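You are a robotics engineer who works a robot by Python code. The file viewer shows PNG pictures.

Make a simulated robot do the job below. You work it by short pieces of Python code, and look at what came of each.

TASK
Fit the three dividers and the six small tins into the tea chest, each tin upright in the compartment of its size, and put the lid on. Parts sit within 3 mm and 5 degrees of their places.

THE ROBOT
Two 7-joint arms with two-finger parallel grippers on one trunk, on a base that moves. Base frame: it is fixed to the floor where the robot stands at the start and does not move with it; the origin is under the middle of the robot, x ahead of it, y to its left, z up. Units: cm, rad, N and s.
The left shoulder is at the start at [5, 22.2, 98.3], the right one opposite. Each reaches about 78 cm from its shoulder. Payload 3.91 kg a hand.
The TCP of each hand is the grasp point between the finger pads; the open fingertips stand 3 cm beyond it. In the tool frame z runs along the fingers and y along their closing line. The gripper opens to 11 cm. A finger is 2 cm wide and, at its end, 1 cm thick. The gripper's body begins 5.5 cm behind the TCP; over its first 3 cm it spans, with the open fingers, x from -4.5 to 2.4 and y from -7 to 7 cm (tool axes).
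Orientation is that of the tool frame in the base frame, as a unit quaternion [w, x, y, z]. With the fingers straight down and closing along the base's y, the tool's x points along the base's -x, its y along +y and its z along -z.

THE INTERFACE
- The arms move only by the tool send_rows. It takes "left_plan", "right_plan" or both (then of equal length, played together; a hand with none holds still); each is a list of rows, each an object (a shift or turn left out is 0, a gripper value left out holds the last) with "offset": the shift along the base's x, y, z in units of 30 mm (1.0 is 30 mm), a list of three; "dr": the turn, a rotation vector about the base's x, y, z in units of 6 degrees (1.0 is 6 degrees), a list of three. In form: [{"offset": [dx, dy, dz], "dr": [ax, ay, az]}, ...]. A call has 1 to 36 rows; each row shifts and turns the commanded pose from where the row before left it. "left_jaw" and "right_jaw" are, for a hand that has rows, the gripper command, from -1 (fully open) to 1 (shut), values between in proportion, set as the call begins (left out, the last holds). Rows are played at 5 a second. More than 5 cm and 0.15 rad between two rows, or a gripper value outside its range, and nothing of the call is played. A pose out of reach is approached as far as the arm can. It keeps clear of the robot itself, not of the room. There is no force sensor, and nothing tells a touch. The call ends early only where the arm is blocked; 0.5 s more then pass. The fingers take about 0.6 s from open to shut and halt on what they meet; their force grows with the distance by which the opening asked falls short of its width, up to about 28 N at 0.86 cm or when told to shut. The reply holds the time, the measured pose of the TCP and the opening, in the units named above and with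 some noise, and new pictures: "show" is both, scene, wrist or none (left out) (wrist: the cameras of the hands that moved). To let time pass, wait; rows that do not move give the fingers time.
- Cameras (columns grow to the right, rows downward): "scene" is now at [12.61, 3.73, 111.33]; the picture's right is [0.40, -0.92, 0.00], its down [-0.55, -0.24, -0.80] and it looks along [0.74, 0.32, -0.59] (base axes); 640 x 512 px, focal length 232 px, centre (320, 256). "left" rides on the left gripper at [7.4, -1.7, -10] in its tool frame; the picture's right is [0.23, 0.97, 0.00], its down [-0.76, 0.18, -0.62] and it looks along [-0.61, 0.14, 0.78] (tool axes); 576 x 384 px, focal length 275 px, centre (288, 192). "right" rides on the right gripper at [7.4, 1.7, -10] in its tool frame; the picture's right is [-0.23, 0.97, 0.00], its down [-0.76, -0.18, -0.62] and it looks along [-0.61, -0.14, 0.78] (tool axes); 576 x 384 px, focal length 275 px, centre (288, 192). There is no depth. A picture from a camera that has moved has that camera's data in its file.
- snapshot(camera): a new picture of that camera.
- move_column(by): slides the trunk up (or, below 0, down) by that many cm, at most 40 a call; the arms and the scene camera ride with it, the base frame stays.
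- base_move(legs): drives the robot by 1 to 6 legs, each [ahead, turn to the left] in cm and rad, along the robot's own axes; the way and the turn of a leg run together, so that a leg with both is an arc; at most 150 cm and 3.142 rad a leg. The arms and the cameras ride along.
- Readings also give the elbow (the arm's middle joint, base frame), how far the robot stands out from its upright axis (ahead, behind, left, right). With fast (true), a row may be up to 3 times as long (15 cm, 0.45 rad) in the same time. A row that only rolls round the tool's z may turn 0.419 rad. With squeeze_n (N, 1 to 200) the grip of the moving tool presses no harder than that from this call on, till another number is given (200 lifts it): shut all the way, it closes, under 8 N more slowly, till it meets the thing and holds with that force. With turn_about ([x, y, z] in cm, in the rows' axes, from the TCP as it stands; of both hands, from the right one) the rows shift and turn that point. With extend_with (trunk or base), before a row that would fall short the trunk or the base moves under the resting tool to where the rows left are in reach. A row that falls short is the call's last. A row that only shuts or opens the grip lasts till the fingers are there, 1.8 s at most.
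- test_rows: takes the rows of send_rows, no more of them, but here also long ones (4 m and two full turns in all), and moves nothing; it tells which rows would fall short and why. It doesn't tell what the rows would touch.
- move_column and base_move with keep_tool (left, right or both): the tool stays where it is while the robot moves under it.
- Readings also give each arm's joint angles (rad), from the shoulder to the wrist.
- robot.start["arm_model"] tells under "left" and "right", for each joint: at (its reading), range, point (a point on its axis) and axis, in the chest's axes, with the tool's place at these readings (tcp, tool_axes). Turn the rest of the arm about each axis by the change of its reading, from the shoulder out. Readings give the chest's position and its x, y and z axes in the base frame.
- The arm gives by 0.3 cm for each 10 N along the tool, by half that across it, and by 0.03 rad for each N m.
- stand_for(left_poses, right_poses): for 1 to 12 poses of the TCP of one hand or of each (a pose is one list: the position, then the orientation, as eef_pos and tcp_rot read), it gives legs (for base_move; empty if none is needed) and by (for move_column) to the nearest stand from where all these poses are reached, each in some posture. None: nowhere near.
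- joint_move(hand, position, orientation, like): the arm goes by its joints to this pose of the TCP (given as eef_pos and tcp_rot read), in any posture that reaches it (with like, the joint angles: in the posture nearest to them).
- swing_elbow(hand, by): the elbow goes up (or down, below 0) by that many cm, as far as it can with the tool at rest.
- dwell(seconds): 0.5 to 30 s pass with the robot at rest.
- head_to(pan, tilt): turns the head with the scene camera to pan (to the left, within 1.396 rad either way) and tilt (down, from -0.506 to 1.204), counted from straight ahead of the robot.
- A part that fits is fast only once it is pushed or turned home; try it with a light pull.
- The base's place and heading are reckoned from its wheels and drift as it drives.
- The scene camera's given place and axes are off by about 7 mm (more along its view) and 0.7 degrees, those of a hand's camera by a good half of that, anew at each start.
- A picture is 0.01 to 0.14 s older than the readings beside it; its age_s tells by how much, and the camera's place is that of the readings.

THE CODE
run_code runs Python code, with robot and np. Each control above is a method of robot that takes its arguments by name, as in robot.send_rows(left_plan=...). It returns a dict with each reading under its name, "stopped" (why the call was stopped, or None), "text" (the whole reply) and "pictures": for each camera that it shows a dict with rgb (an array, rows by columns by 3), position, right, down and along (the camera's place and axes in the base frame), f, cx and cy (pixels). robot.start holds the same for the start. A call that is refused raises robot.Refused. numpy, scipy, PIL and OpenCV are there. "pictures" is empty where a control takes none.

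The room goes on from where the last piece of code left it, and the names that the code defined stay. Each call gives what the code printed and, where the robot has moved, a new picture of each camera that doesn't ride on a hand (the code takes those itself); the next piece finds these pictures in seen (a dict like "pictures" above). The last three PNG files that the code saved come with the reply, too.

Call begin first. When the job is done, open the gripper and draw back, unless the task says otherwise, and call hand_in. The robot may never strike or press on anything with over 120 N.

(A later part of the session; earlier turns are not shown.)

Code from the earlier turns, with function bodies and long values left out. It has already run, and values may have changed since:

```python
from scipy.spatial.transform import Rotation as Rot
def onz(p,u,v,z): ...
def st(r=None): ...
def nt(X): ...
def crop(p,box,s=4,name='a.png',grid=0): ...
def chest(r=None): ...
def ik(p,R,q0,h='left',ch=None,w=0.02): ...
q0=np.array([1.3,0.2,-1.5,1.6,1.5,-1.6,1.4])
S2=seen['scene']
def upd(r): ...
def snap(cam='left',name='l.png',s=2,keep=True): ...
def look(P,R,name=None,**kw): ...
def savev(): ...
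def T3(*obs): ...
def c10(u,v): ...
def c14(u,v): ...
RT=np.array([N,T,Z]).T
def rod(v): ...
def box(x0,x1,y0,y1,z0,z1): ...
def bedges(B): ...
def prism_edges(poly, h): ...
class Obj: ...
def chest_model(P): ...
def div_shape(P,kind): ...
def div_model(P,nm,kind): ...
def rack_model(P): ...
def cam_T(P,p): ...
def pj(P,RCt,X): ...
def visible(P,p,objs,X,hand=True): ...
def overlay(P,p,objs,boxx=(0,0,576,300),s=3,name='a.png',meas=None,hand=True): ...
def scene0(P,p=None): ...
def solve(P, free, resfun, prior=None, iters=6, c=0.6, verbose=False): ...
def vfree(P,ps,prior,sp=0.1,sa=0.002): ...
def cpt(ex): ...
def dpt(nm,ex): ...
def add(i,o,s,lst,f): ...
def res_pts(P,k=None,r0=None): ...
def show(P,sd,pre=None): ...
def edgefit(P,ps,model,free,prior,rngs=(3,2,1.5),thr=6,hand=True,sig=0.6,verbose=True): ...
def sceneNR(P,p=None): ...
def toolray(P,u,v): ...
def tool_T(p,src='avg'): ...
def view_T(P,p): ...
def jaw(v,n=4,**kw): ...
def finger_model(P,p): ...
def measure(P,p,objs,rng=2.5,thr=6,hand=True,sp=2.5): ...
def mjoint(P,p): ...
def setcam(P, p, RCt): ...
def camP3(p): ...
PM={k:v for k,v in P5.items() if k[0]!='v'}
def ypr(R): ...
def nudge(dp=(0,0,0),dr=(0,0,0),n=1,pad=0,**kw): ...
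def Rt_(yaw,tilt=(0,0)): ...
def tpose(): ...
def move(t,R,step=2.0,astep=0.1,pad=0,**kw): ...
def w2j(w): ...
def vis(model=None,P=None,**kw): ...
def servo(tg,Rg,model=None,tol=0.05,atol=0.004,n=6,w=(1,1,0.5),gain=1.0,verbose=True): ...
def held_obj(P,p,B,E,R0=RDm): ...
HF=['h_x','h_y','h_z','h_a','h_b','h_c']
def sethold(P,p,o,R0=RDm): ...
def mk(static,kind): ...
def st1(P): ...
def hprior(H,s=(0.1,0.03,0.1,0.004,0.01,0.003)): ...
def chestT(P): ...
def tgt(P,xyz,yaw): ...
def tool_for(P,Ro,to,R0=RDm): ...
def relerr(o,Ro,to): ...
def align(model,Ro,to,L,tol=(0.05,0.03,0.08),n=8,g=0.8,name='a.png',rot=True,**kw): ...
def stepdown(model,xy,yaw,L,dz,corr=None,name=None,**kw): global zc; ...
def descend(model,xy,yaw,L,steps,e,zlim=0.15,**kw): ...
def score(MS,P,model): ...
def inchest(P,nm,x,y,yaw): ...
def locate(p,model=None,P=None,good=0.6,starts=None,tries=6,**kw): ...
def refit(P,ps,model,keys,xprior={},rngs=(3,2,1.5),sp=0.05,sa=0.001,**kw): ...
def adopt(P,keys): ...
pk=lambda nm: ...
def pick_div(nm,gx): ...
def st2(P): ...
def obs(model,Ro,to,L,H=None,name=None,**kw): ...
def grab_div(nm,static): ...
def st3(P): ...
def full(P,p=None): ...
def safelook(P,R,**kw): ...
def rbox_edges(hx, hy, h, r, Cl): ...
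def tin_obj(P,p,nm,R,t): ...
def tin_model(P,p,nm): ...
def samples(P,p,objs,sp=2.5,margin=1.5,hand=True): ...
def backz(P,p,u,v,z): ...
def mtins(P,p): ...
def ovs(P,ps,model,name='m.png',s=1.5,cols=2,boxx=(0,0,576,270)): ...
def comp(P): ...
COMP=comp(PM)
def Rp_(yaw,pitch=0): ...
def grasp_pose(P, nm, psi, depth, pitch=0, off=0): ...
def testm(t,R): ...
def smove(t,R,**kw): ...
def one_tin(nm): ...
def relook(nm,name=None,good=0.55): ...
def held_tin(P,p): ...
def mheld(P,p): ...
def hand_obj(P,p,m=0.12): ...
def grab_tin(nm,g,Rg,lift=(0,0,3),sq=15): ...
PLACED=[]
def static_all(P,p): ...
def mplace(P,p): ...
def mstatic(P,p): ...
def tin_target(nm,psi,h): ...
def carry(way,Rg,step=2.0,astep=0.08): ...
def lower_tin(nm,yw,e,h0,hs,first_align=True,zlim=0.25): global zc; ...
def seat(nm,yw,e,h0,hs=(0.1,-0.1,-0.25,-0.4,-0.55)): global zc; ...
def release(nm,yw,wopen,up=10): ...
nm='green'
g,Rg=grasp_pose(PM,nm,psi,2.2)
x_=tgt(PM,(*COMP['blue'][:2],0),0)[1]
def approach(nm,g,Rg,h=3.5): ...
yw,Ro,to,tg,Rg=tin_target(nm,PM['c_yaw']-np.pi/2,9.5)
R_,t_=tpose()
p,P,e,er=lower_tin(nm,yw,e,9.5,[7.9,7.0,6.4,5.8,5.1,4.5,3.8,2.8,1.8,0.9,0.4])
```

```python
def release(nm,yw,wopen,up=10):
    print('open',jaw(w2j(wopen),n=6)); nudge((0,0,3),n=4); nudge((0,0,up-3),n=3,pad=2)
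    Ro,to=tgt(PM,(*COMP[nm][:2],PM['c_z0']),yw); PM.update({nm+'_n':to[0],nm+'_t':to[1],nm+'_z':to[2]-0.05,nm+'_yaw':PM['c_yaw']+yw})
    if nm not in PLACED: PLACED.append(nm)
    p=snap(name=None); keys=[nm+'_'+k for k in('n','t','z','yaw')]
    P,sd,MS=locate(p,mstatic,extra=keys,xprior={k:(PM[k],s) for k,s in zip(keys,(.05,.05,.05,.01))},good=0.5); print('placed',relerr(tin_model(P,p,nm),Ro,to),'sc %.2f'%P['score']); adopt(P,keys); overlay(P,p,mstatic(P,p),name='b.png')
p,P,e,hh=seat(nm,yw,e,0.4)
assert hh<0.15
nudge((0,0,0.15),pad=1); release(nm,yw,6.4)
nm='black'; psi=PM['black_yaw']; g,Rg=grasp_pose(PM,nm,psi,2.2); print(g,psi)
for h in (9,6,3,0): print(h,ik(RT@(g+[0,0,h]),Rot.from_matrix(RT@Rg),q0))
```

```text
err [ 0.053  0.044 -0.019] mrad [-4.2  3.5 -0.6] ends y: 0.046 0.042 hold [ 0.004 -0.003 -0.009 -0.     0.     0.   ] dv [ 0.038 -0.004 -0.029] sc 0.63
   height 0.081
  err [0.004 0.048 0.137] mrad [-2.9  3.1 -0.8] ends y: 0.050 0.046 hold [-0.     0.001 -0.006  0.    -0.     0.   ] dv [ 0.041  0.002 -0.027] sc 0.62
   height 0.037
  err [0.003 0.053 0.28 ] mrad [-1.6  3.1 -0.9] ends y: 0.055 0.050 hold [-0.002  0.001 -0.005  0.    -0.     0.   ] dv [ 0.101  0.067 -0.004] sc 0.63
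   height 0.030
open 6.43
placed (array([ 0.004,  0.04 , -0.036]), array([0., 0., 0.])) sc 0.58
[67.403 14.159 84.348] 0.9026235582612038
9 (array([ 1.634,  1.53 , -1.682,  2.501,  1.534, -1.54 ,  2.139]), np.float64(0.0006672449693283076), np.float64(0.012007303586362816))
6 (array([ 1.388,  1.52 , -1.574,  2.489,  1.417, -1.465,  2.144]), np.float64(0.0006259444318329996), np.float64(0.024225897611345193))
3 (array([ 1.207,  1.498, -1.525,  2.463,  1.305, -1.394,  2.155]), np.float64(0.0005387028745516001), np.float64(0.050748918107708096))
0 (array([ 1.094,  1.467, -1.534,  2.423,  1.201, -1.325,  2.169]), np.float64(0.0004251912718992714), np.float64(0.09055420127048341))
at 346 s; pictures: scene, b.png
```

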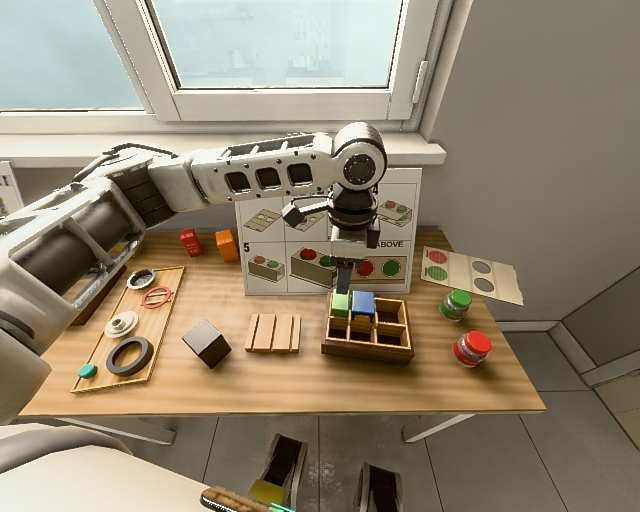

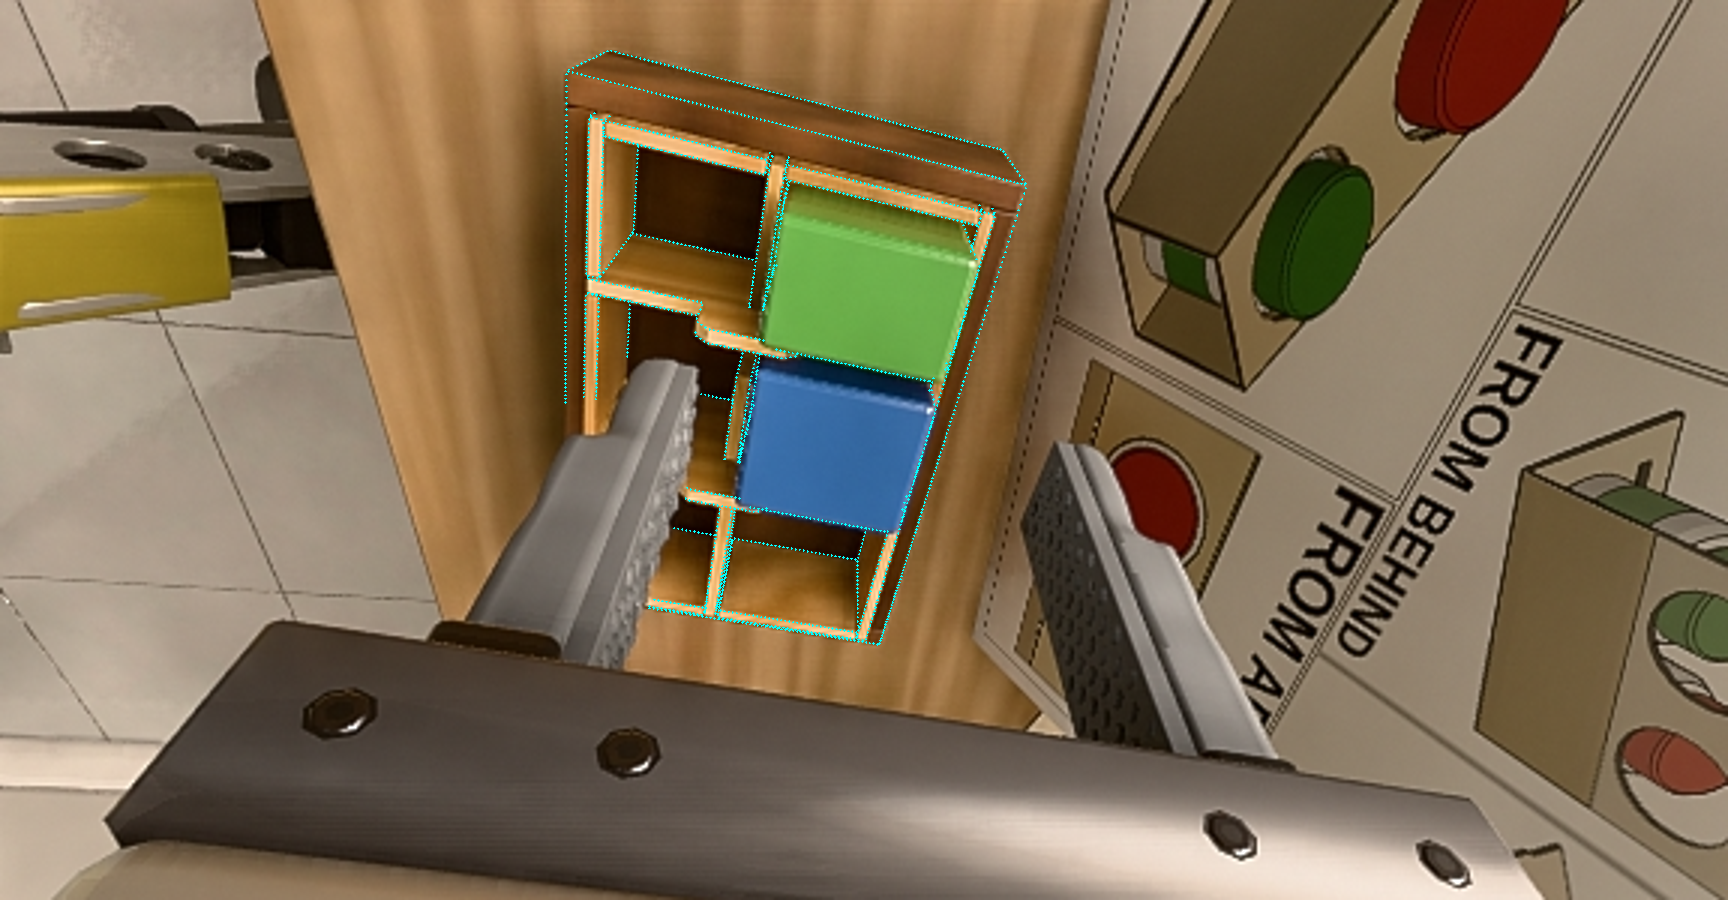

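```python
r=upd(robot.move_column(by=7)); st()
jaw(w2j(7.6),n=2)
carry([np.array([75,-2,97.]),np.array([72,10,93.])],Rg); smove(g+[0.5,0,6],Rg,pad=2); p,P=relook(nm,'a.png'); st()
```

```text
time 346.9; left_eef_pos [75.02, 9.49, 102.1]; left_tcp_rot [-0.006, 0.651, 0.759, 0.006]; left_grip_width 6.43; left_joint angles [1.443, 0.412, -1.4, 1.815, 1.482, -1.73, -0.063]; left_elbow [67.0, 36.69, 117.19]; robot x, y, heading [34.97, 3.15, 0.033]; chest position [35.14, 3.13, 120.4]; 
time 355.0; left_eef_pos [65.98, 30.57, 92.75]; left_tcp_rot [0.0, -0.564, 0.826, 0.001]; left_grip_width 7.62; left_joint angles [1.061, 1.239, -1.342, 2.271, 1.281, -1.482, 2.192]; left_elbow [49.02, 53.38, 114.85]; robot x, y, heading [34.97, 3.15, 0.033]; chest position [35.17, 3.27, 120.15]; 
   black [ 0.036  0.131 -0.004] sc 0.69
time 356.4; left_eef_pos [60.78, 33.31, 90.52]; left_tcp_rot [0.001, -0.564, 0.826, 0.001]; left_grip_width 7.62; left_joint angles [0.946, 1.442, -1.395, 2.396, 1.183, -1.335, 2.161]; left_elbow [43.29, 54.67, 117.0]; robot x, y, heading [34.97, 3.15, 0.033]; chest position [35.17, 3.27, 120.15];
at 356 s; pictures: scene, a.png
```

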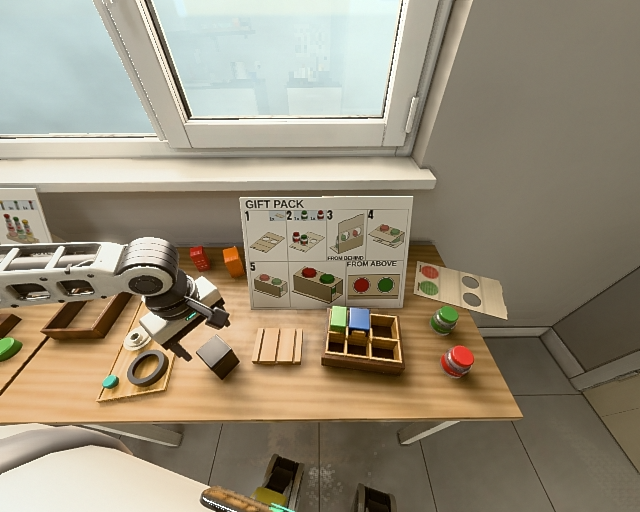

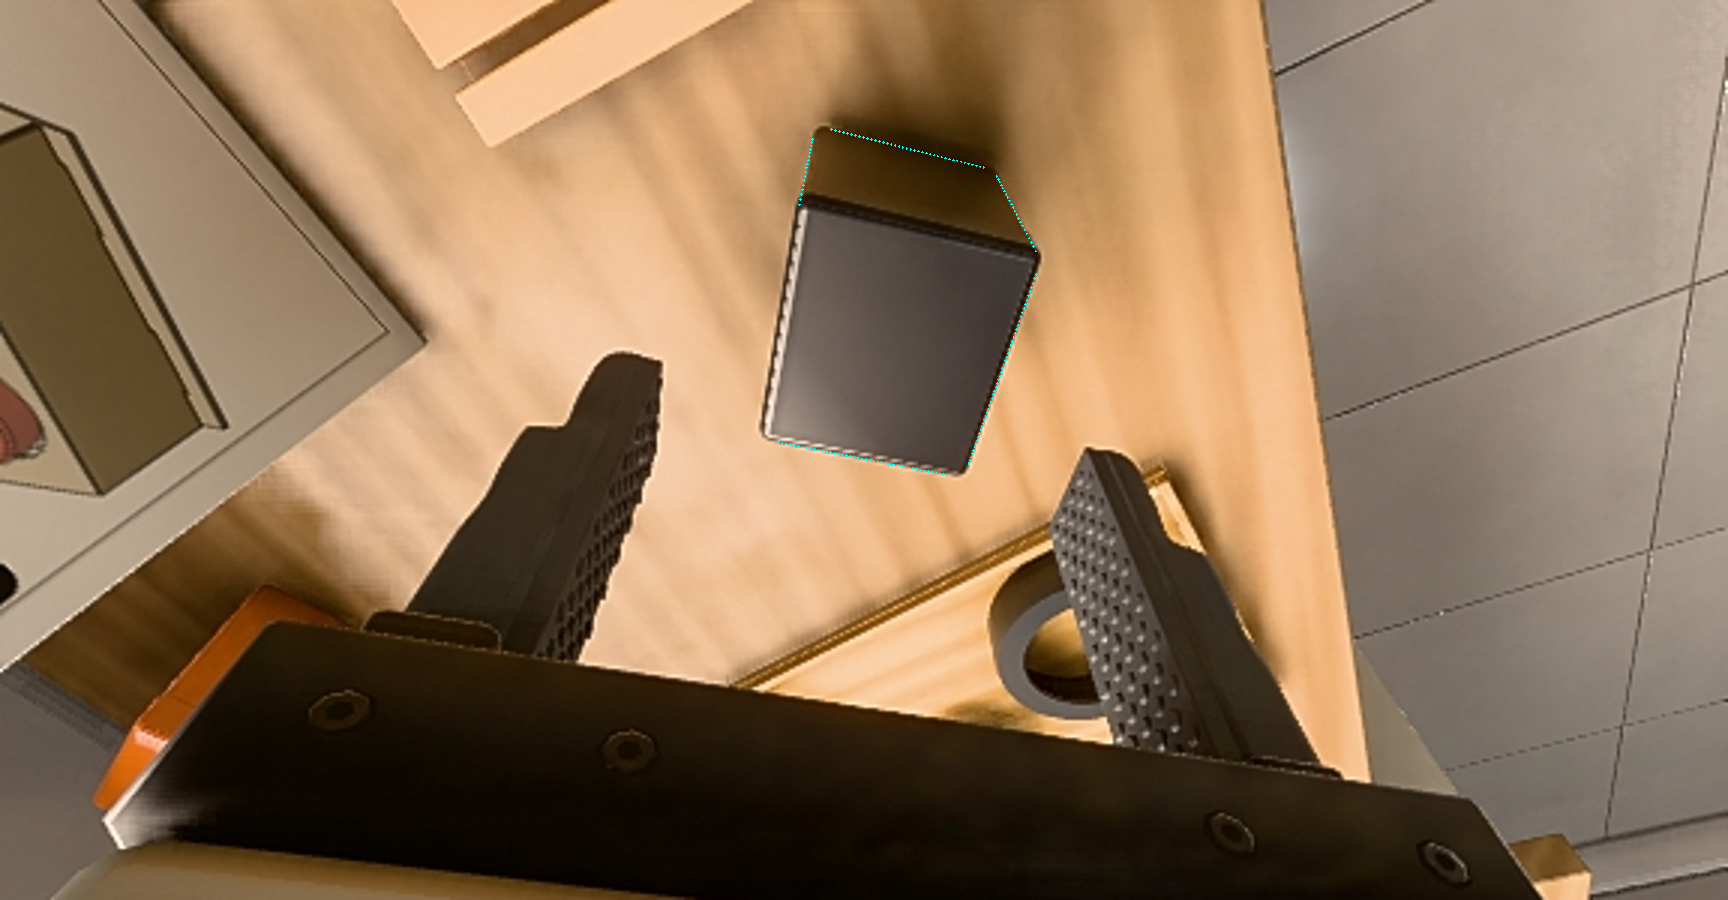

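```python
approach(nm,g,Rg); p=grab_tin(nm,g,Rg)
R_,t_=tpose(); smove([72,13,92],R_); smove([74,12,97],R_)
yw,Ro,to,tg,Rg=tin_target(nm,PM['c_yaw']-np.pi/2,9.5); print(tg,ypr(Rg))
carry([np.array(w_) for w_ in [(74,-5,97),(tg[0],tg[1],97)]],Rg)
smove(tg,Rg,pad=2)
p,P,e,er=obs(mplace,Ro,to,2.6,name='b.png',good=0.5)
```

```text
black [ 0.059  0.043 -0.004] sc 0.62
   black [-0.02   0.028 -0.009] sc 0.50
grip 5.23
hold [0.029 0.    8.196]
h_x=0.035(0.010), h_y=0.018(0.013), h_z=8.268(0.015), h_a=0.002(0.002), h_b=0.007(0.003), h_c=-0.001(0.002)
sc 0.6382940431743527 grip 5.23
[ 73.069 -23.478  94.848] [-0.003 -0.002 -1.717]
time 372.3; left_eef_pos [76.85, -1.07, 97.0]; left_tcp_rot [0.002, 0.65, 0.76, 0.0]; left_grip_width 5.23; left_joint angles [1.379, 0.073, -1.494, 1.477, 1.372, -1.613, -0.052]; left_elbow [68.94, 26.95, 115.04]; robot x, y, heading [34.97, 3.15, 0.033]; chest position [35.2, 3.2, 120.7]; 
  err [-0.044 -0.153 -0.042] mrad [ 1.7 -4.5 -3.7] ends y: -0.143 -0.162 hold [-0.004 -0.03  -0.003 -0.002 -0.004  0.   ] dv [0.02  0.08  0.017] sc 0.54
at 373 s; pictures: scene, a.png, b.png
```

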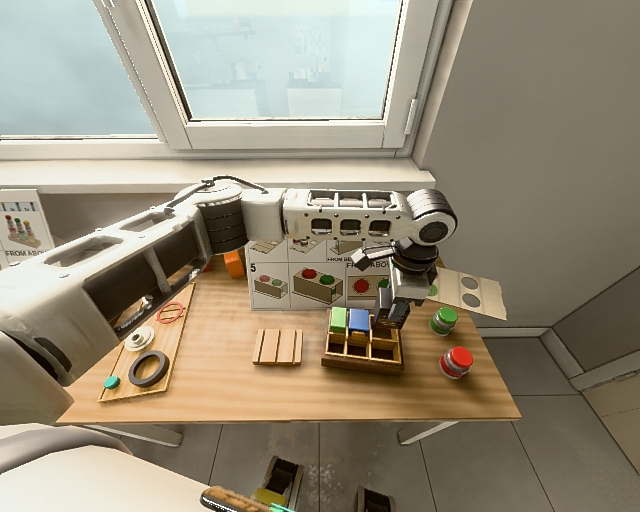

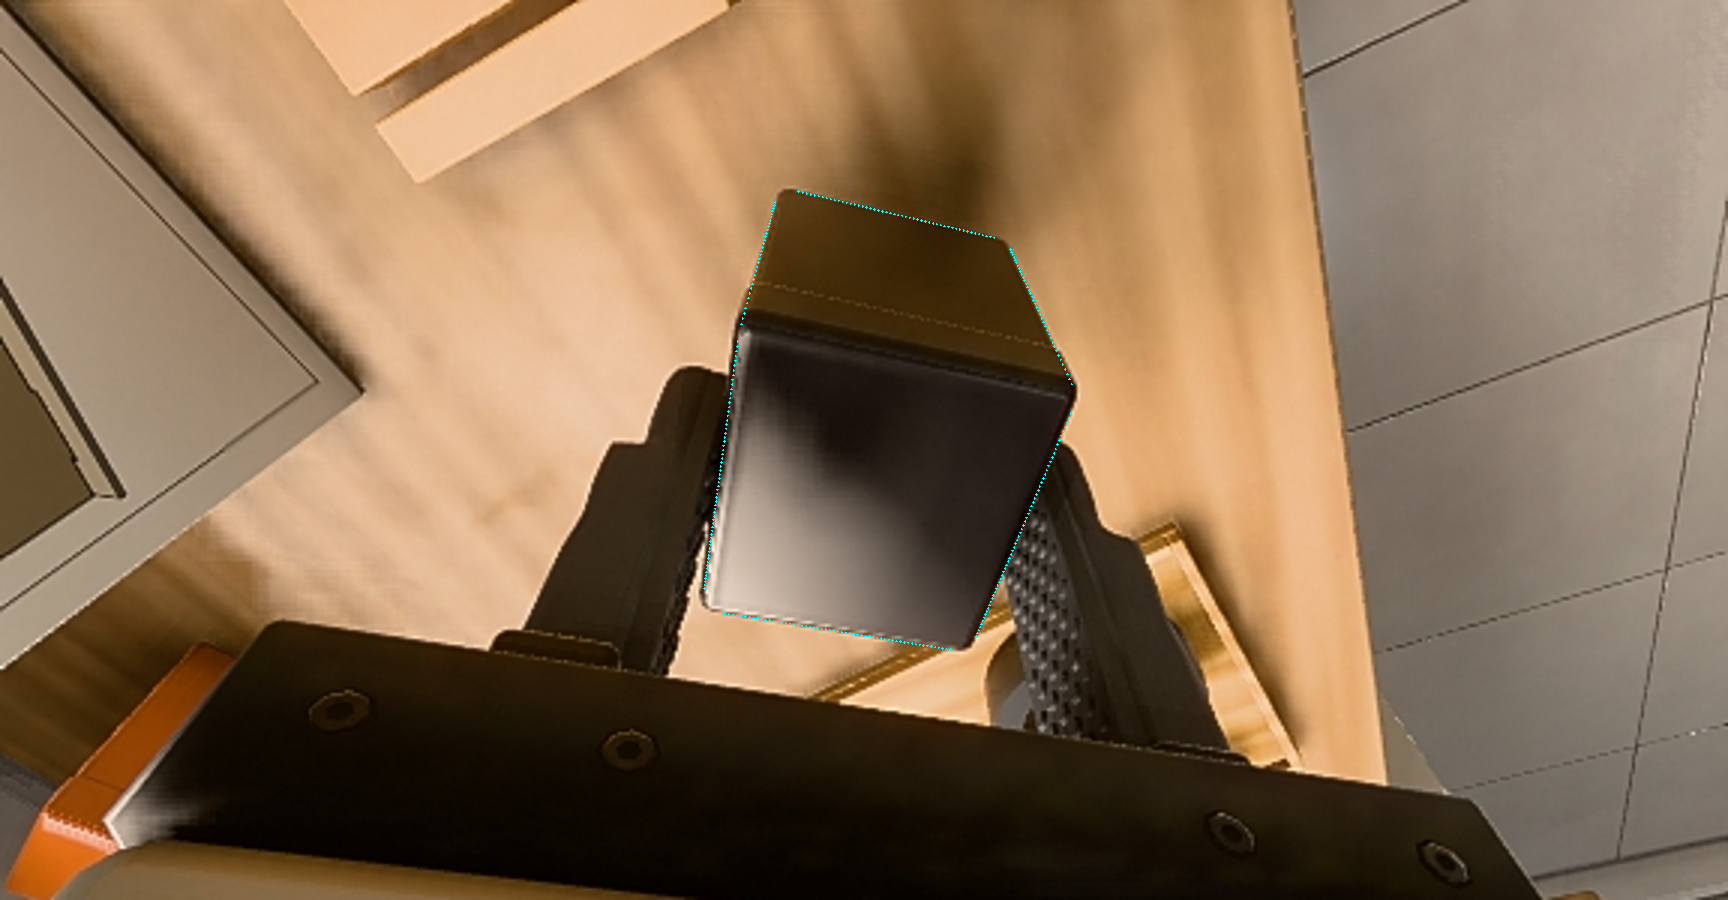

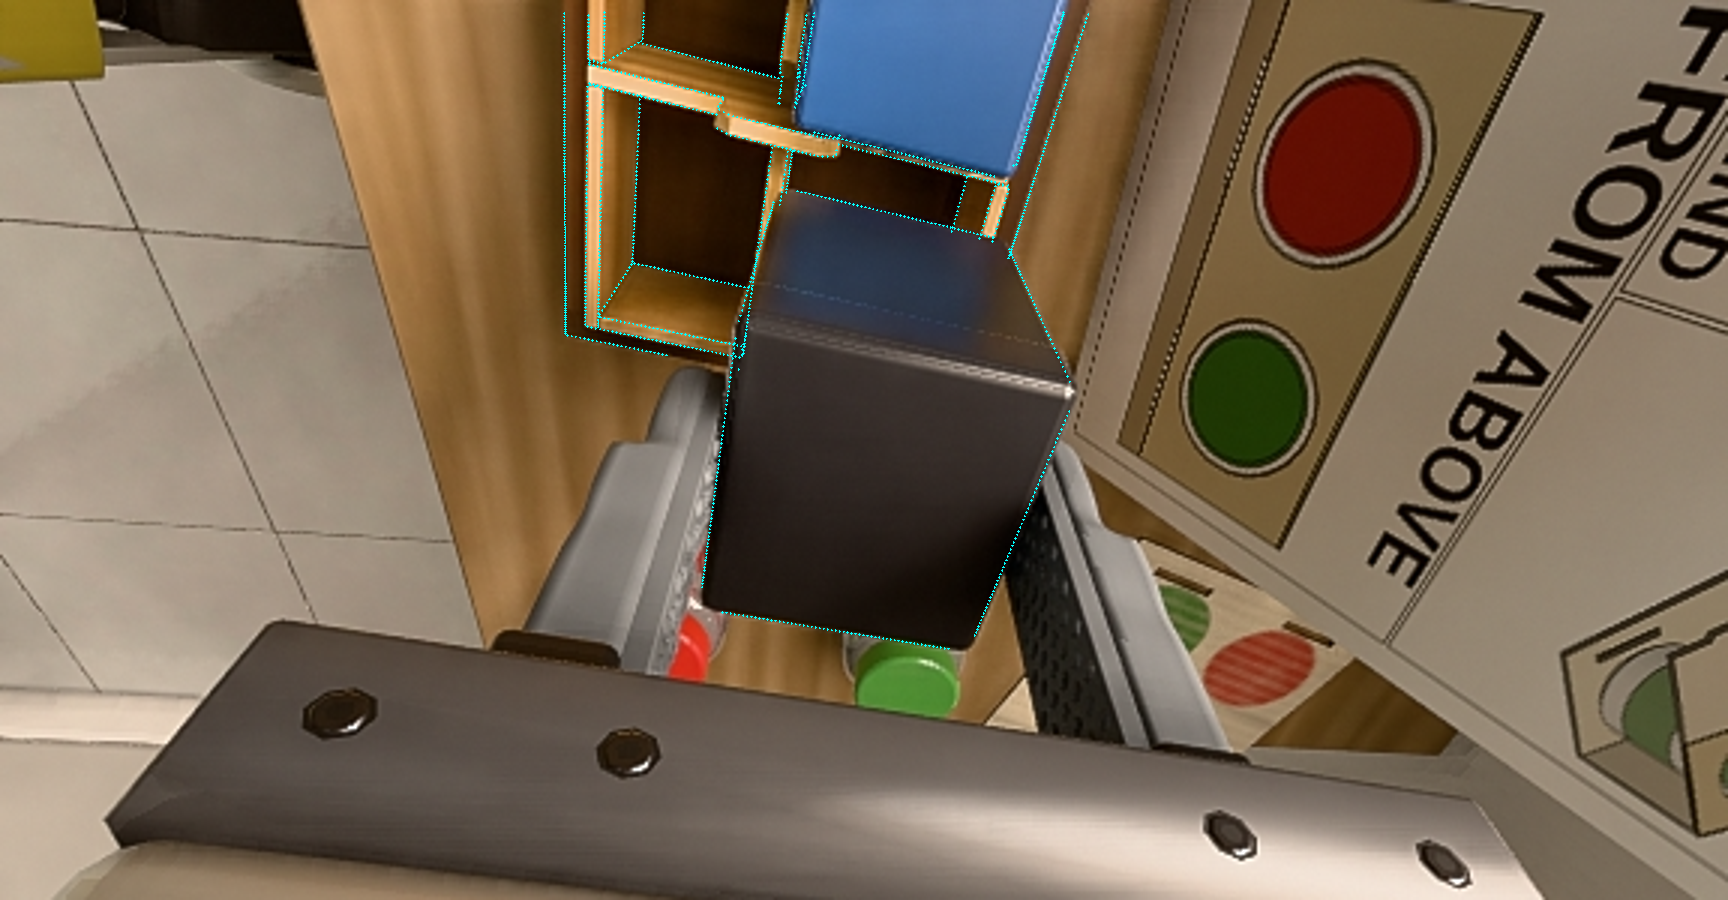

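```python
p,P,e,er=lower_tin(nm,yw,e,9.5,[7.9,7.0,6.4,5.8,5.1,4.5,3.8,2.8,1.8,0.9,0.4])
```

```text
h 7.90  err [-0.06  -0.119  0.122] mrad [ 1.3 -2.3 -3.7] ends y: -0.119 -0.119 hold [-0.005 -0.032 -0.    -0.002 -0.004  0.   ] dv [0.094 0.005 0.094] sc 0.50
  err [-0.073  0.014  0.088] mrad [ 1.  -2.4 -3. ] ends y: 0.014 0.014 hold [-0.006 -0.031 -0.001 -0.002 -0.004  0.001] dv [0.096 0.042 0.098] sc 0.48
  err [ 0.027  0.011 -0.045] mrad [ 1.5 -1.5 -2.8] ends y: 0.011 0.011 hold [-0.001 -0.03  -0.002 -0.002 -0.004  0.   ] dv [0.129 0.059 0.155] sc 0.48
h 7.00  err [ 0.005  0.043 -0.069] mrad [ 3.3 -1.5 -3.7] ends y: 0.053 0.034 hold [ 0.004 -0.032 -0.004 -0.002 -0.003  0.   ] dv [0.091 0.009 0.176] sc 0.46
h 6.40  err [-0.067 -0.071 -0.036] mrad [ 2.2 -1.2 -4. ] ends y: -0.061 -0.082 hold [ 0.01  -0.029 -0.01  -0.002 -0.003  0.   ] dv [0.071 0.029 0.09 ] sc 0.48
h 5.80  err [-0.028  0.047  0.001] mrad [ 1.7 -0.7 -3.2] ends y: 0.056 0.039 hold [ 0.013 -0.028 -0.012 -0.002 -0.003  0.   ] dv [0.177 0.057 0.122] sc 0.48
h 5.10  err [-0.02   0.059 -0.01 ] mrad [ 3.1 -2.1 -4. ] ends y: 0.069 0.048 hold [ 0.015 -0.028 -0.014 -0.002 -0.003  0.   ] dv [0.072 0.024 0.143] sc 0.48
h 4.50  err [ 0.1   -0.041 -0.014] mrad [ 3.6 -2.4 -3.3] ends y: -0.032 -0.049 hold [ 0.018 -0.026 -0.016 -0.002 -0.003  0.   ] dv [ 0.085 -0.008 -0.005] sc 0.53
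h 3.80  err [-0.032 -0.043 -0.114] mrad [ 3.7 -0.8 -2.1] ends y: -0.037 -0.048 hold [ 0.027 -0.023 -0.02  -0.002 -0.002  0.   ] dv [ 0.132 -0.067  0.02 ] sc 0.52
h 2.80  err [ 0.021 -0.025  0.026] mrad [ 4.3 -2.1 -2.4] ends y: -0.019 -0.031 hold [ 0.032 -0.021 -0.026 -0.002 -0.002  0.   ] dv [ 0.047 -0.017  0.056] sc 0.48
h 1.80  err [-0.022  0.085  0.019] mrad [ 3.  -1.6 -1.5] ends y: 0.089 0.081 hold [ 0.029 -0.017 -0.024 -0.002 -0.002  0.   ] dv [0.084 0.064 0.036] sc 0.55
h 0.90  err [ 0.007  0.017 -0.042] mrad [ 1.9 -1.9 -2.7] ends y: 0.024 0.010 hold [ 0.024 -0.015 -0.018 -0.001 -0.002  0.   ] dv [ 0.037  0.005 -0.046] sc 0.55
h 0.40  err [-0.007  0.068  0.043] mrad [ 1.  -1.1 -1.4] ends y: 0.072 0.064 hold [ 0.02  -0.011 -0.013 -0.001 -0.002 -0.   ] dv [ 0.049 -0.025  0.037] sc 0.53
at 383 s; pictures: scene, a.png
```

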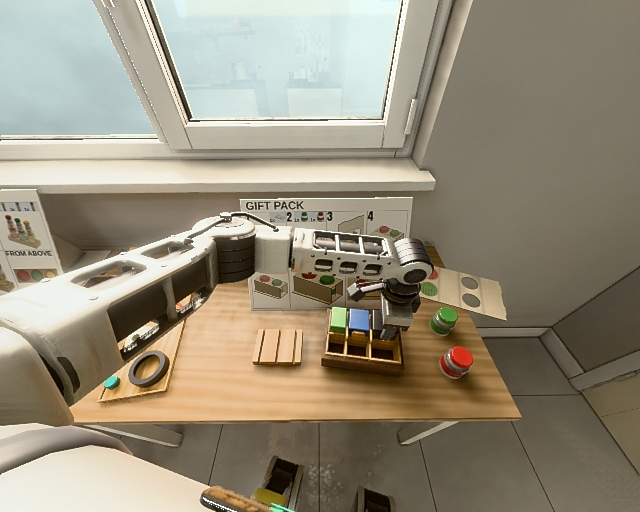

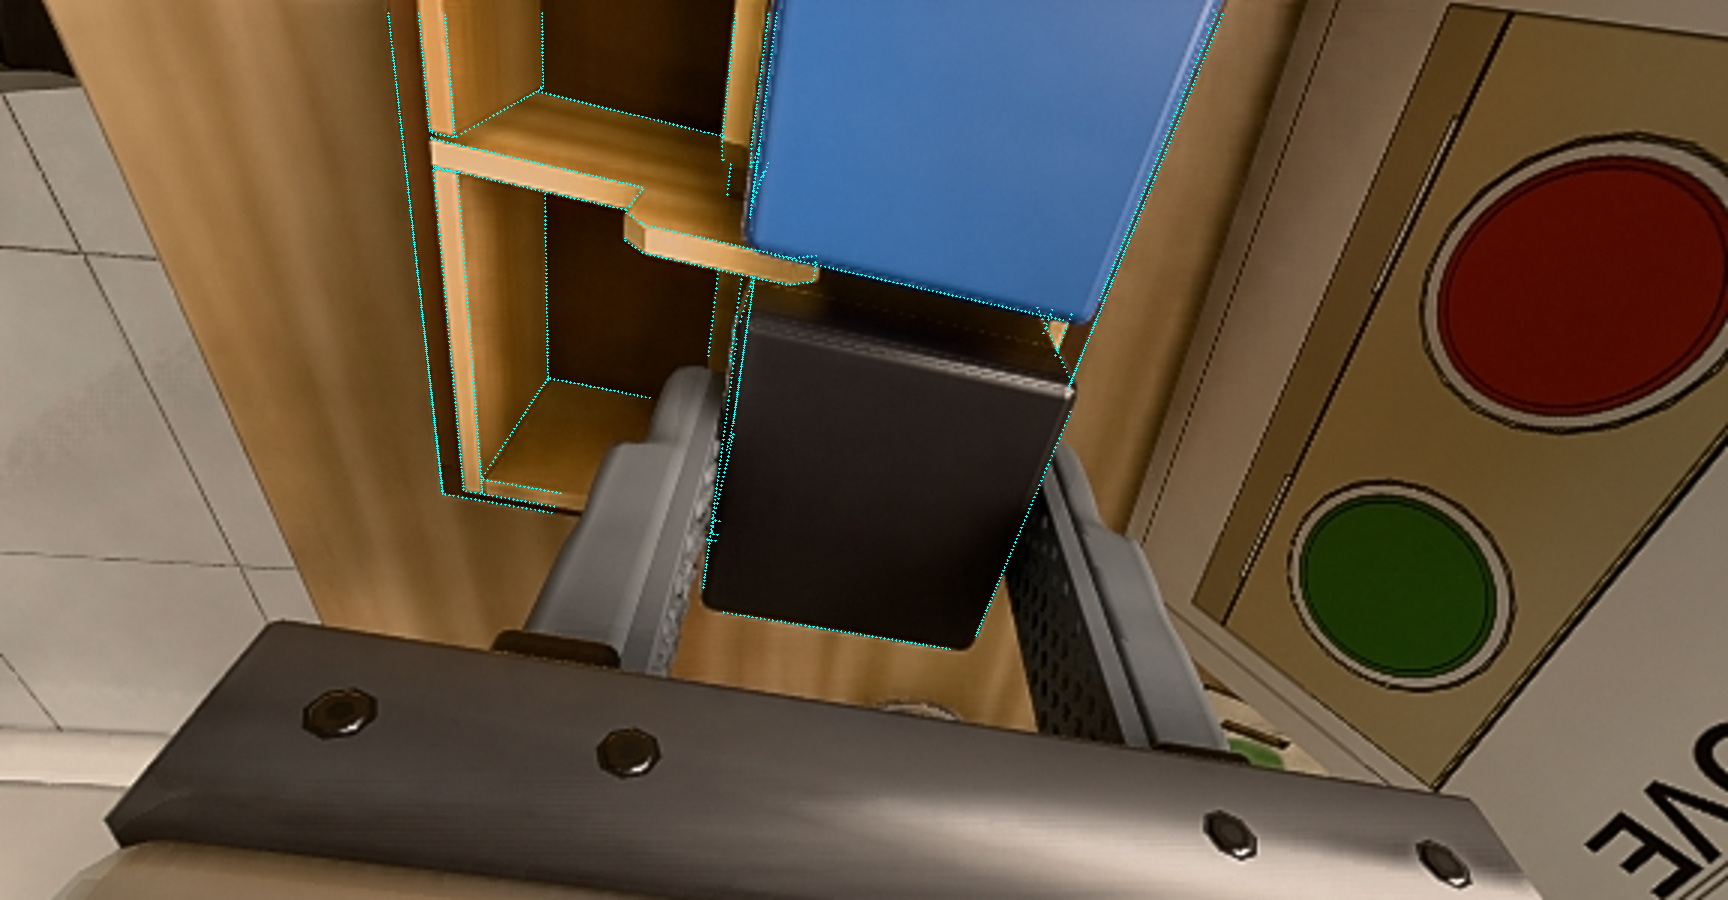

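```python
p,P,e,hh=seat(nm,yw,e,0.4)
assert hh<0.15
nudge((0,0,0.15),pad=1); release(nm,yw,6.4)
def grid(b,s=0.7): 
    ax=[np.linspace(b[0][k],b[1][k],max(2,int((b[1][k]-b[0][k])/s)+1)) for k in range(3)]; return np.stack(np.meshgrid(*ax),-1).reshape(-1,3)
HP=np.concatenate([grid(box(-1,1,-6,6,-5.5,3)),grid(box(-4.5,2.4,-7,7,-12,-5.5)),grid(box(-5.5,5.5,-6,6,-24.5,-12)),grid(box(4,11,-5,2,-15,-7.5))])
def clear(t,R):
    X=HP@R.T+t
    wall=107.3-X[:,0].max()
    sill=np.hypot(np.maximum(105-X[:,0],0),np.maximum(0,np.maximum(97.5-X[:,2],X[:,2]-102))).min()
    def tent(t0,t1,n0):
        dn=np.maximum(0,(n0+np.minimum(X[:,2]-76.3,25.4)*0.555-X[:,0]))*0.874; dt=np.maximum(0,np.maximum(X[:,1]-t1,t0-X[:,1])); dz=np.maximum(0,X[:,2]-101.8)
        return np.sqrt(dn**2+dt**2+dz**2).min()
    return np.round([wall,sill,tent(-32,10.3,82.3),tent(62,110,85)],1)
ch113=(chest()[0]-[0,0,7],chest()[1])
for nm_,psi_,pit in [('red',PM['red_yaw'],0),('red',PM['red_yaw'],0.25),('red',PM['red_yaw'],0.35),('orange',PM['orange_yaw']-np.pi/2,0.3),('orange',PM['orange_yaw']-np.pi/2,0.4),('yellow',PM['yellow_yaw'],0.45),('yellow',PM['yellow_yaw'],0.55),('yellow',PM['yellow_yaw'],0.65)]:
    g_,R_=grasp_pose(PM,nm_,psi_,2.0,pit)
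    for h in(0,3.5):
        q,e_,m=ik(RT@(g_+[0,0,h]),Rot.from_matrix(RT@R_),q0,ch=ch113); print(nm_,'%.2f'%psi_,pit,h,clear(g_+[0,0,h],R_),np.round(q,2),'%.2f %.2f'%(e_,m))
```

```text
err [-0.01   0.032  0.087] mrad [ 1.8 -1.7 -2. ] ends y: 0.037 0.027 hold [ 0.025 -0.014 -0.017 -0.001 -0.002  0.   ] dv [ 0.043  0.021 -0.012] sc 0.51
   height 0.187
  err [-0.021  0.031  0.122] mrad [ 1.8 -1.5 -1.8] ends y: 0.035 0.026 hold [ 0.021 -0.016 -0.014 -0.001 -0.002  0.   ] dv [ 0.064 -0.014  0.072] sc 0.52
   height 0.022
  err [-0.005 -0.022  0.238] mrad [ 2.9 -0.6 -2.2] ends y: -0.016 -0.028 hold [ 0.026 -0.013 -0.019 -0.001 -0.002  0.   ] dv [ 0.123 -0.036  0.032] sc 0.58
   height -0.012
open 6.36
placed (array([ 0.027,  0.039, -0.032]), array([ 0.   ,  0.   , -0.001])) sc 0.56
red 0.39 0 0 [ 2.   0.   9.7 25.1] [ 1.38  0.93 -1.62  0.77  1.63 -1.35  0.49] 0.00 0.66
red 0.39 0 3.5 [ 2.   0.  10.1 25.1] [ 1.49  0.96 -1.7   0.82  1.67 -1.4   0.52] 0.00 0.61
red 0.39 0.25 0 [ 4.6  3.3  9.  25.9] [ 1.4   1.12 -1.69  1.2   1.41 -1.11  0.8 ] 0.00 0.88
red 0.39 0.25 3.5 [ 4.6  3.   9.4 25.9] [ 1.49  1.15 -1.71  1.24  1.43 -1.19  0.8 ] 0.00 0.82
red 0.39 0.35 0 [ 5.5  4.8  8.7 26.3] [ 1.42  1.17 -1.74  1.32  1.3  -1.03  0.93] 0.00 0.83
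red 0.39 0.35 3.5 [ 5.5  4.   9.1 26.3] [ 1.48  1.2  -1.71  1.36  1.3  -1.12  0.91] 0.00 0.86
orange -1.20 0.3 0 [ 3.9  2.3  3.4 28.8] [ 1.32  1.05 -1.56  1.17  1.77 -1.13 -0.88] 0.00 0.87
orange -1.20 0.3 3.5 [ 3.9  1.9  3.8 29. ] [ 1.41  1.08 -1.59  1.22  1.78 -1.2  -0.85] 0.00 0.81
orange -1.20 0.4 0 [ 4.2  2.9  4.3 27.5] [ 1.28  1.09 -1.53  1.18  1.87 -1.07 -0.97] 0.00 0.94
orange -1.20 0.4 3.5 [ 4.2  2.3  4.5 27.7] [ 1.38  1.12 -1.57  1.23  1.87 -1.13 -0.93] 0.00 0.88
yellow 0.04 0.45 0 [ 8.   8.2 30.3  7.1] [ 1.39  1.22 -1.92  0.66  2.15 -0.8  -0.43] 0.00 0.62
yellow 0.04 0.45 3.5 [ 8.   6.8 30.4  7.1] [ 1.44  1.28 -1.79  0.73  1.95 -0.89 -0.34] 0.00 0.70
yellow 0.04 0.55 0 [ 8.1  9.4 30.3  7.1] [ 1.4   1.3  -1.95  0.8   2.17 -0.64 -0.42] 0.00 0.62
yellow 0.04 0.55 3.5 [ 8.1  7.7 30.4  7.1] [ 1.43  1.36 -1.81  0.87  1.96 -0.74 -0.32] 0.00 0.76
yellow 0.04 0.65 0 [ 8.1 10.4 30.3  7.1] [ 1.38  1.37 -1.95  0.91  2.21 -0.49 -0.45] 0.00 0.62
yellow 0.04 0.65 3.5 [ 8.1  8.6 30.3  7.1] [ 1.42  1.43 -1.83  0.98  1.99 -0.59 -0.32] 0.00 0.74
at 389 s; pictures: scene, b.png
```

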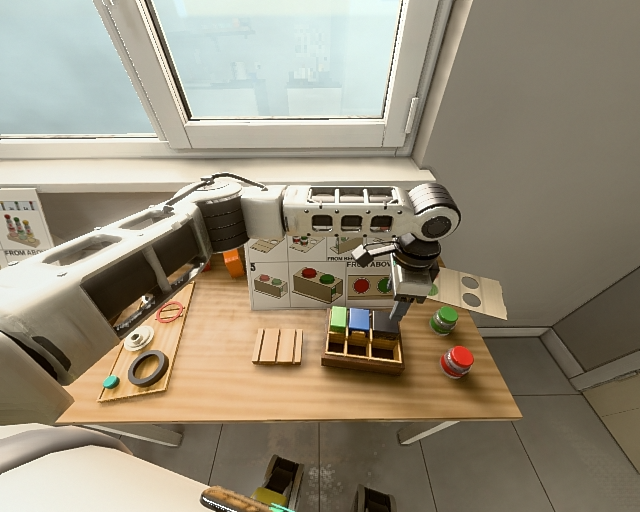

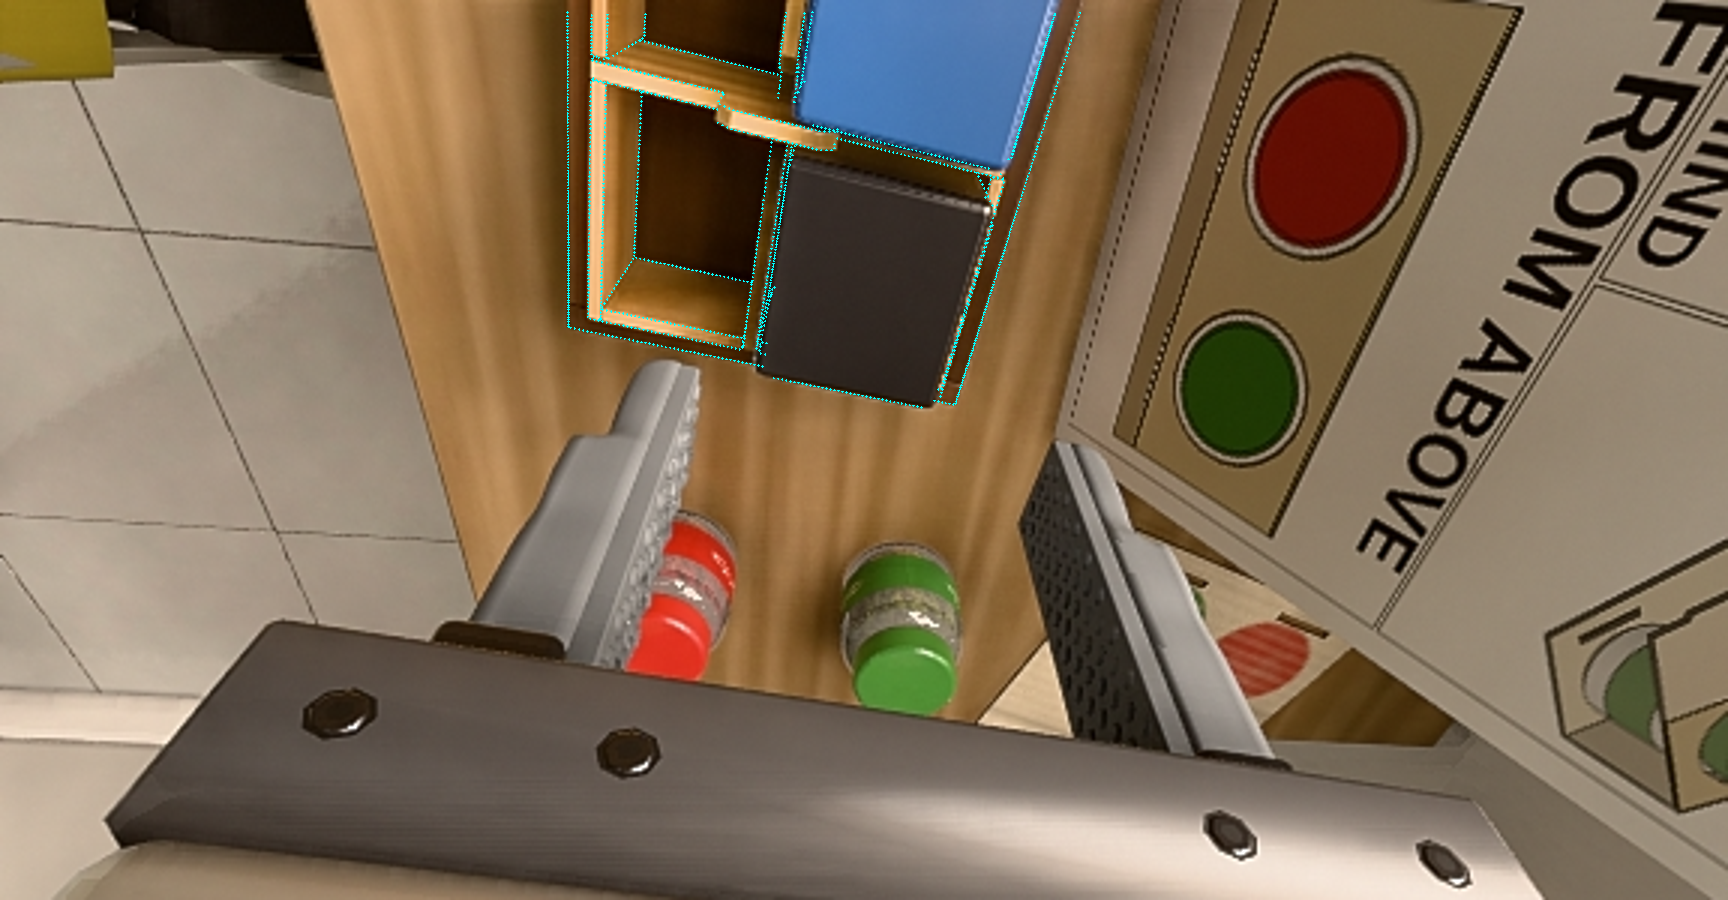

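```python
Sx=snap('scene',name=None)
def edge_row(p,u,v0,v1):
    g=p['rgb'][v0:v1,u-3:u+4].astype(float).mean((1,2)); d=np.diff(g); i=np.argmin(d); return v0+i+1
print([(u,nt(onz(S2,u,edge_row(S2,u,140,158),101.6))) for u in(60,140,220,430)])
print([(u,edge_row(S2,u,140,158),edge_row(S2,u,158,175)) for u in(60,140,220,430)])
crop(S2,(100,110,300,240),5,'b.png')
R_,t_=tpose(); smove([73,-15,104],R_)
r=upd(robot.move_column(by=-7)); st()
nm='red'; psi=PM['red_yaw']; g,Rg=grasp_pose(PM,nm,psi,2.0,0.3,-0.45); print(g,psi,clear(g,Rg),clear(g+[0,0,3.5],Rg),clear(g+[-4,-1,7],Rg))
jaw(w2j(6.0),n=2)
carry([np.array([75,5,96.]),np.array([80,22,95.]),g+[-4,-1,7]],Rg); upd(robot.dwell(seconds=0.5)); p,P=relook(nm,'a.png'); st()
```

```text
[(60, array([111.134,  58.486, 101.6  ])), (140, array([103.835,  33.974, 101.6  ])), (220, array([104.108,  14.908, 101.6  ])), (430, array([104.468, -36.371, 101.6  ]))]
[(60, np.int64(145), np.int64(167)), (140, np.int64(156), np.int64(166)), (220, np.int64(155), np.int64(166)), (430, np.int64(153), np.int64(164))]
time 392.7; left_eef_pos [74.17, 7.15, 96.93]; left_tcp_rot [0.002, 0.652, 0.758, 0.0]; left_grip_width 6.36; left_joint angles [1.478, 0.347, -1.384, 1.808, 1.518, -1.74, -0.005]; left_elbow [67.73, 34.72, 110.55]; robot x, y, heading [34.97, 3.16, 0.033]; chest position [35.07, 3.23, 113.45]; 
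[96.682 28.261 84.417] 0.3879809498982108 [ 5.5  4.5  8.7 26.2] [ 5.5  3.9  9.2 26.2] [ 9.5  7.2  9.1 27.5]
time 400.5; left_eef_pos [80.62, 53.28, 91.37]; left_tcp_rot [0.14, -0.337, 0.93, 0.049]; left_grip_width 5.96; left_joint angles [1.253, 1.309, -1.306, 1.574, 1.25, -1.351, 0.951]; left_elbow [47.55, 54.21, 110.94]; robot x, y, heading [34.97, 3.15, 0.033]; chest position [35.07, 3.23, 113.43]; 
   red [0.033 0.04  0.01 ] sc 0.58
time 401.0; left_eef_pos [80.61, 53.27, 91.38]; left_tcp_rot [0.14, -0.335, 0.93, 0.05]; left_grip_width 5.96; left_joint angles [1.253, 1.311, -1.306, 1.578, 1.248, -1.349, 0.951]; left_elbow [47.86, 54.27, 111.0]; robot x, y, heading [34.97, 3.15, 0.033]; chest position [35.08, 3.22, 113.43];
at 401 s; pictures: scene, b.png, a.png
```

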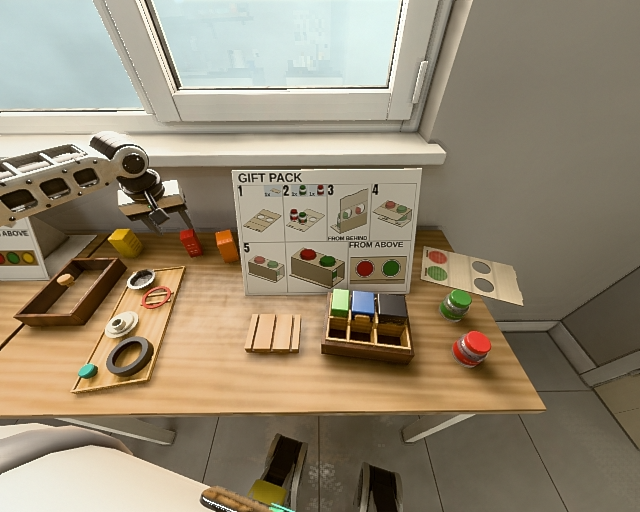

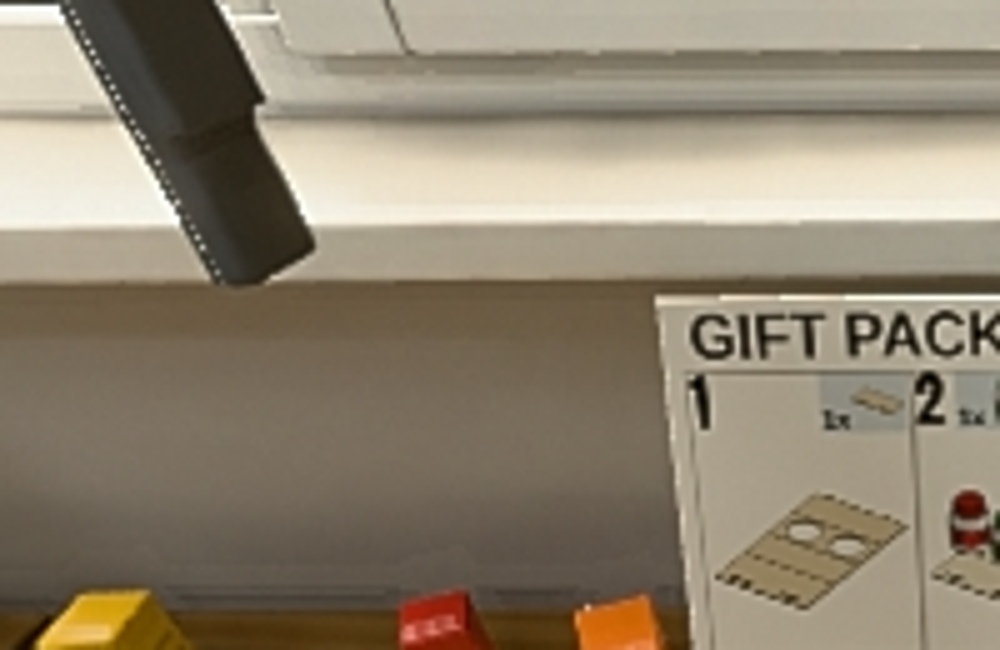

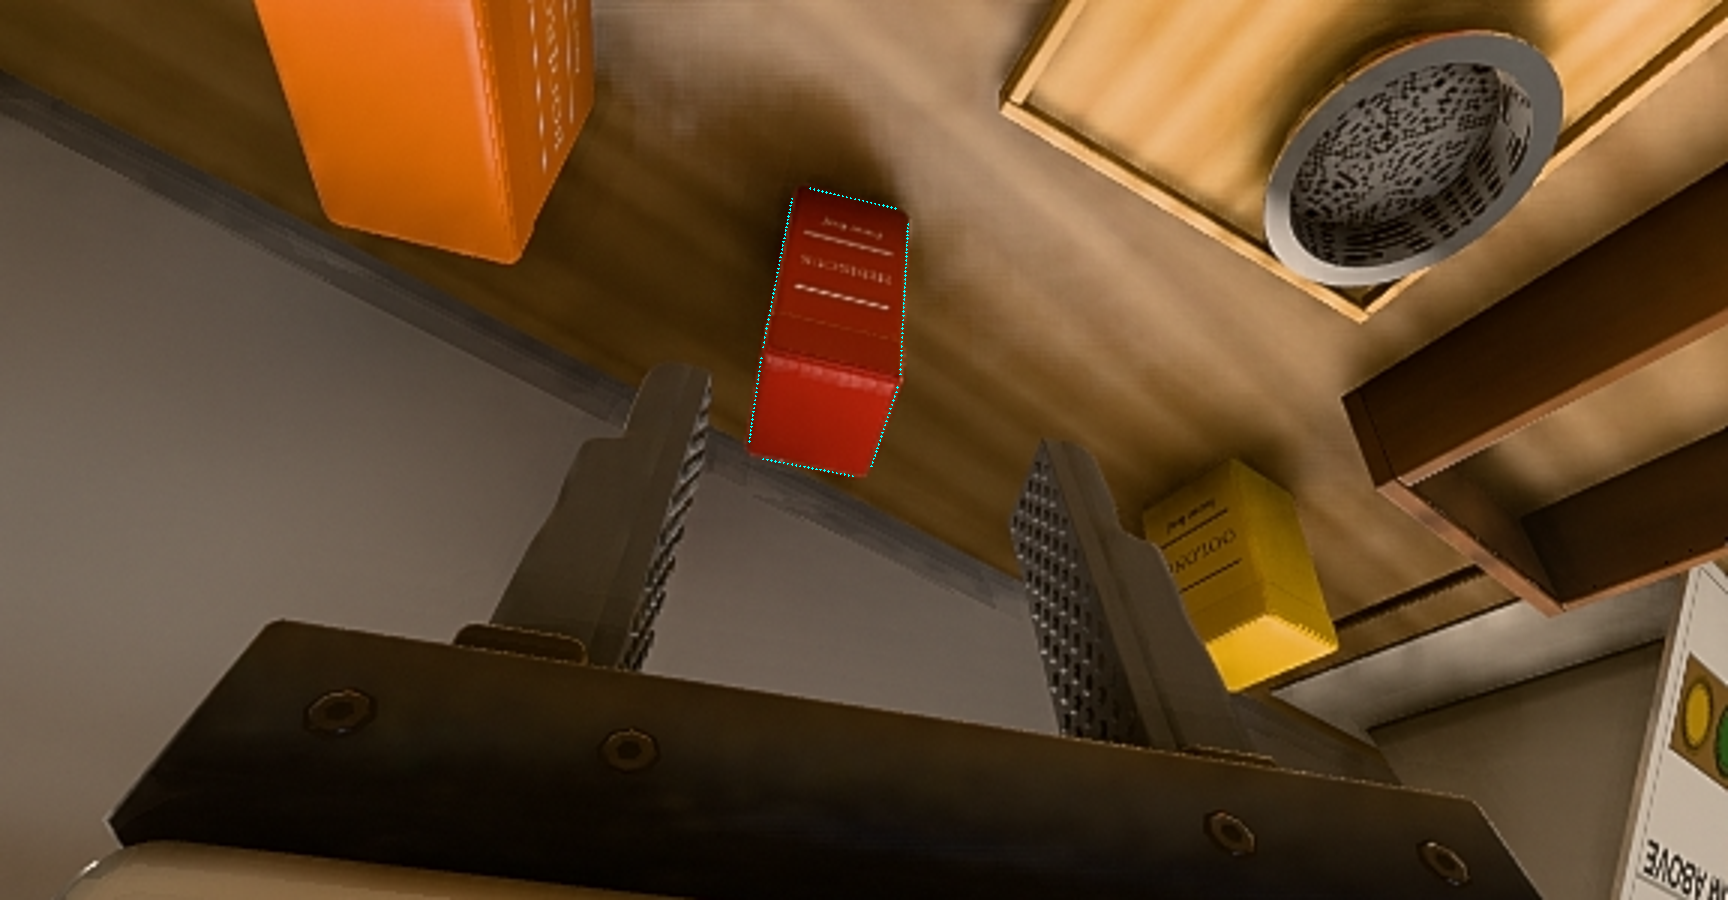

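```python
approach(nm,g,Rg,h=3.3); p=grab_tin(nm,g,Rg,lift=(-0.5,0,2.5))
R_,t_=tpose(); smove([90,26,92],R_); smove([82,20,97],R_); st()
```

```text
red [-0.031 -0.004  0.007] sc 0.48
   red [-0.039 -0.057  0.02 ] sc 0.45
grip 3.5
hold [1.414 0.    8.339]
h_x=1.380(0.016), h_y=0.008(0.016), h_z=8.338(0.028), h_a=0.001(0.003), h_b=-0.007(0.007), h_c=0.001(0.003)
sc 0.6319622064230337 grip 3.5
time 410.6; left_eef_pos [72.32, 43.16, 97.12]; left_tcp_rot [0.141, -0.332, 0.931, 0.049]; left_grip_width 3.5; left_joint angles [1.262, 1.452, -1.176, 2.131, 1.297, -1.587, 1.309]; left_elbow [43.95, 55.16, 112.22]; robot x, y, heading [34.97, 3.15, 0.033]; chest position [35.09, 3.23, 113.43];
at 411 s; pictures: scene, a.png
```

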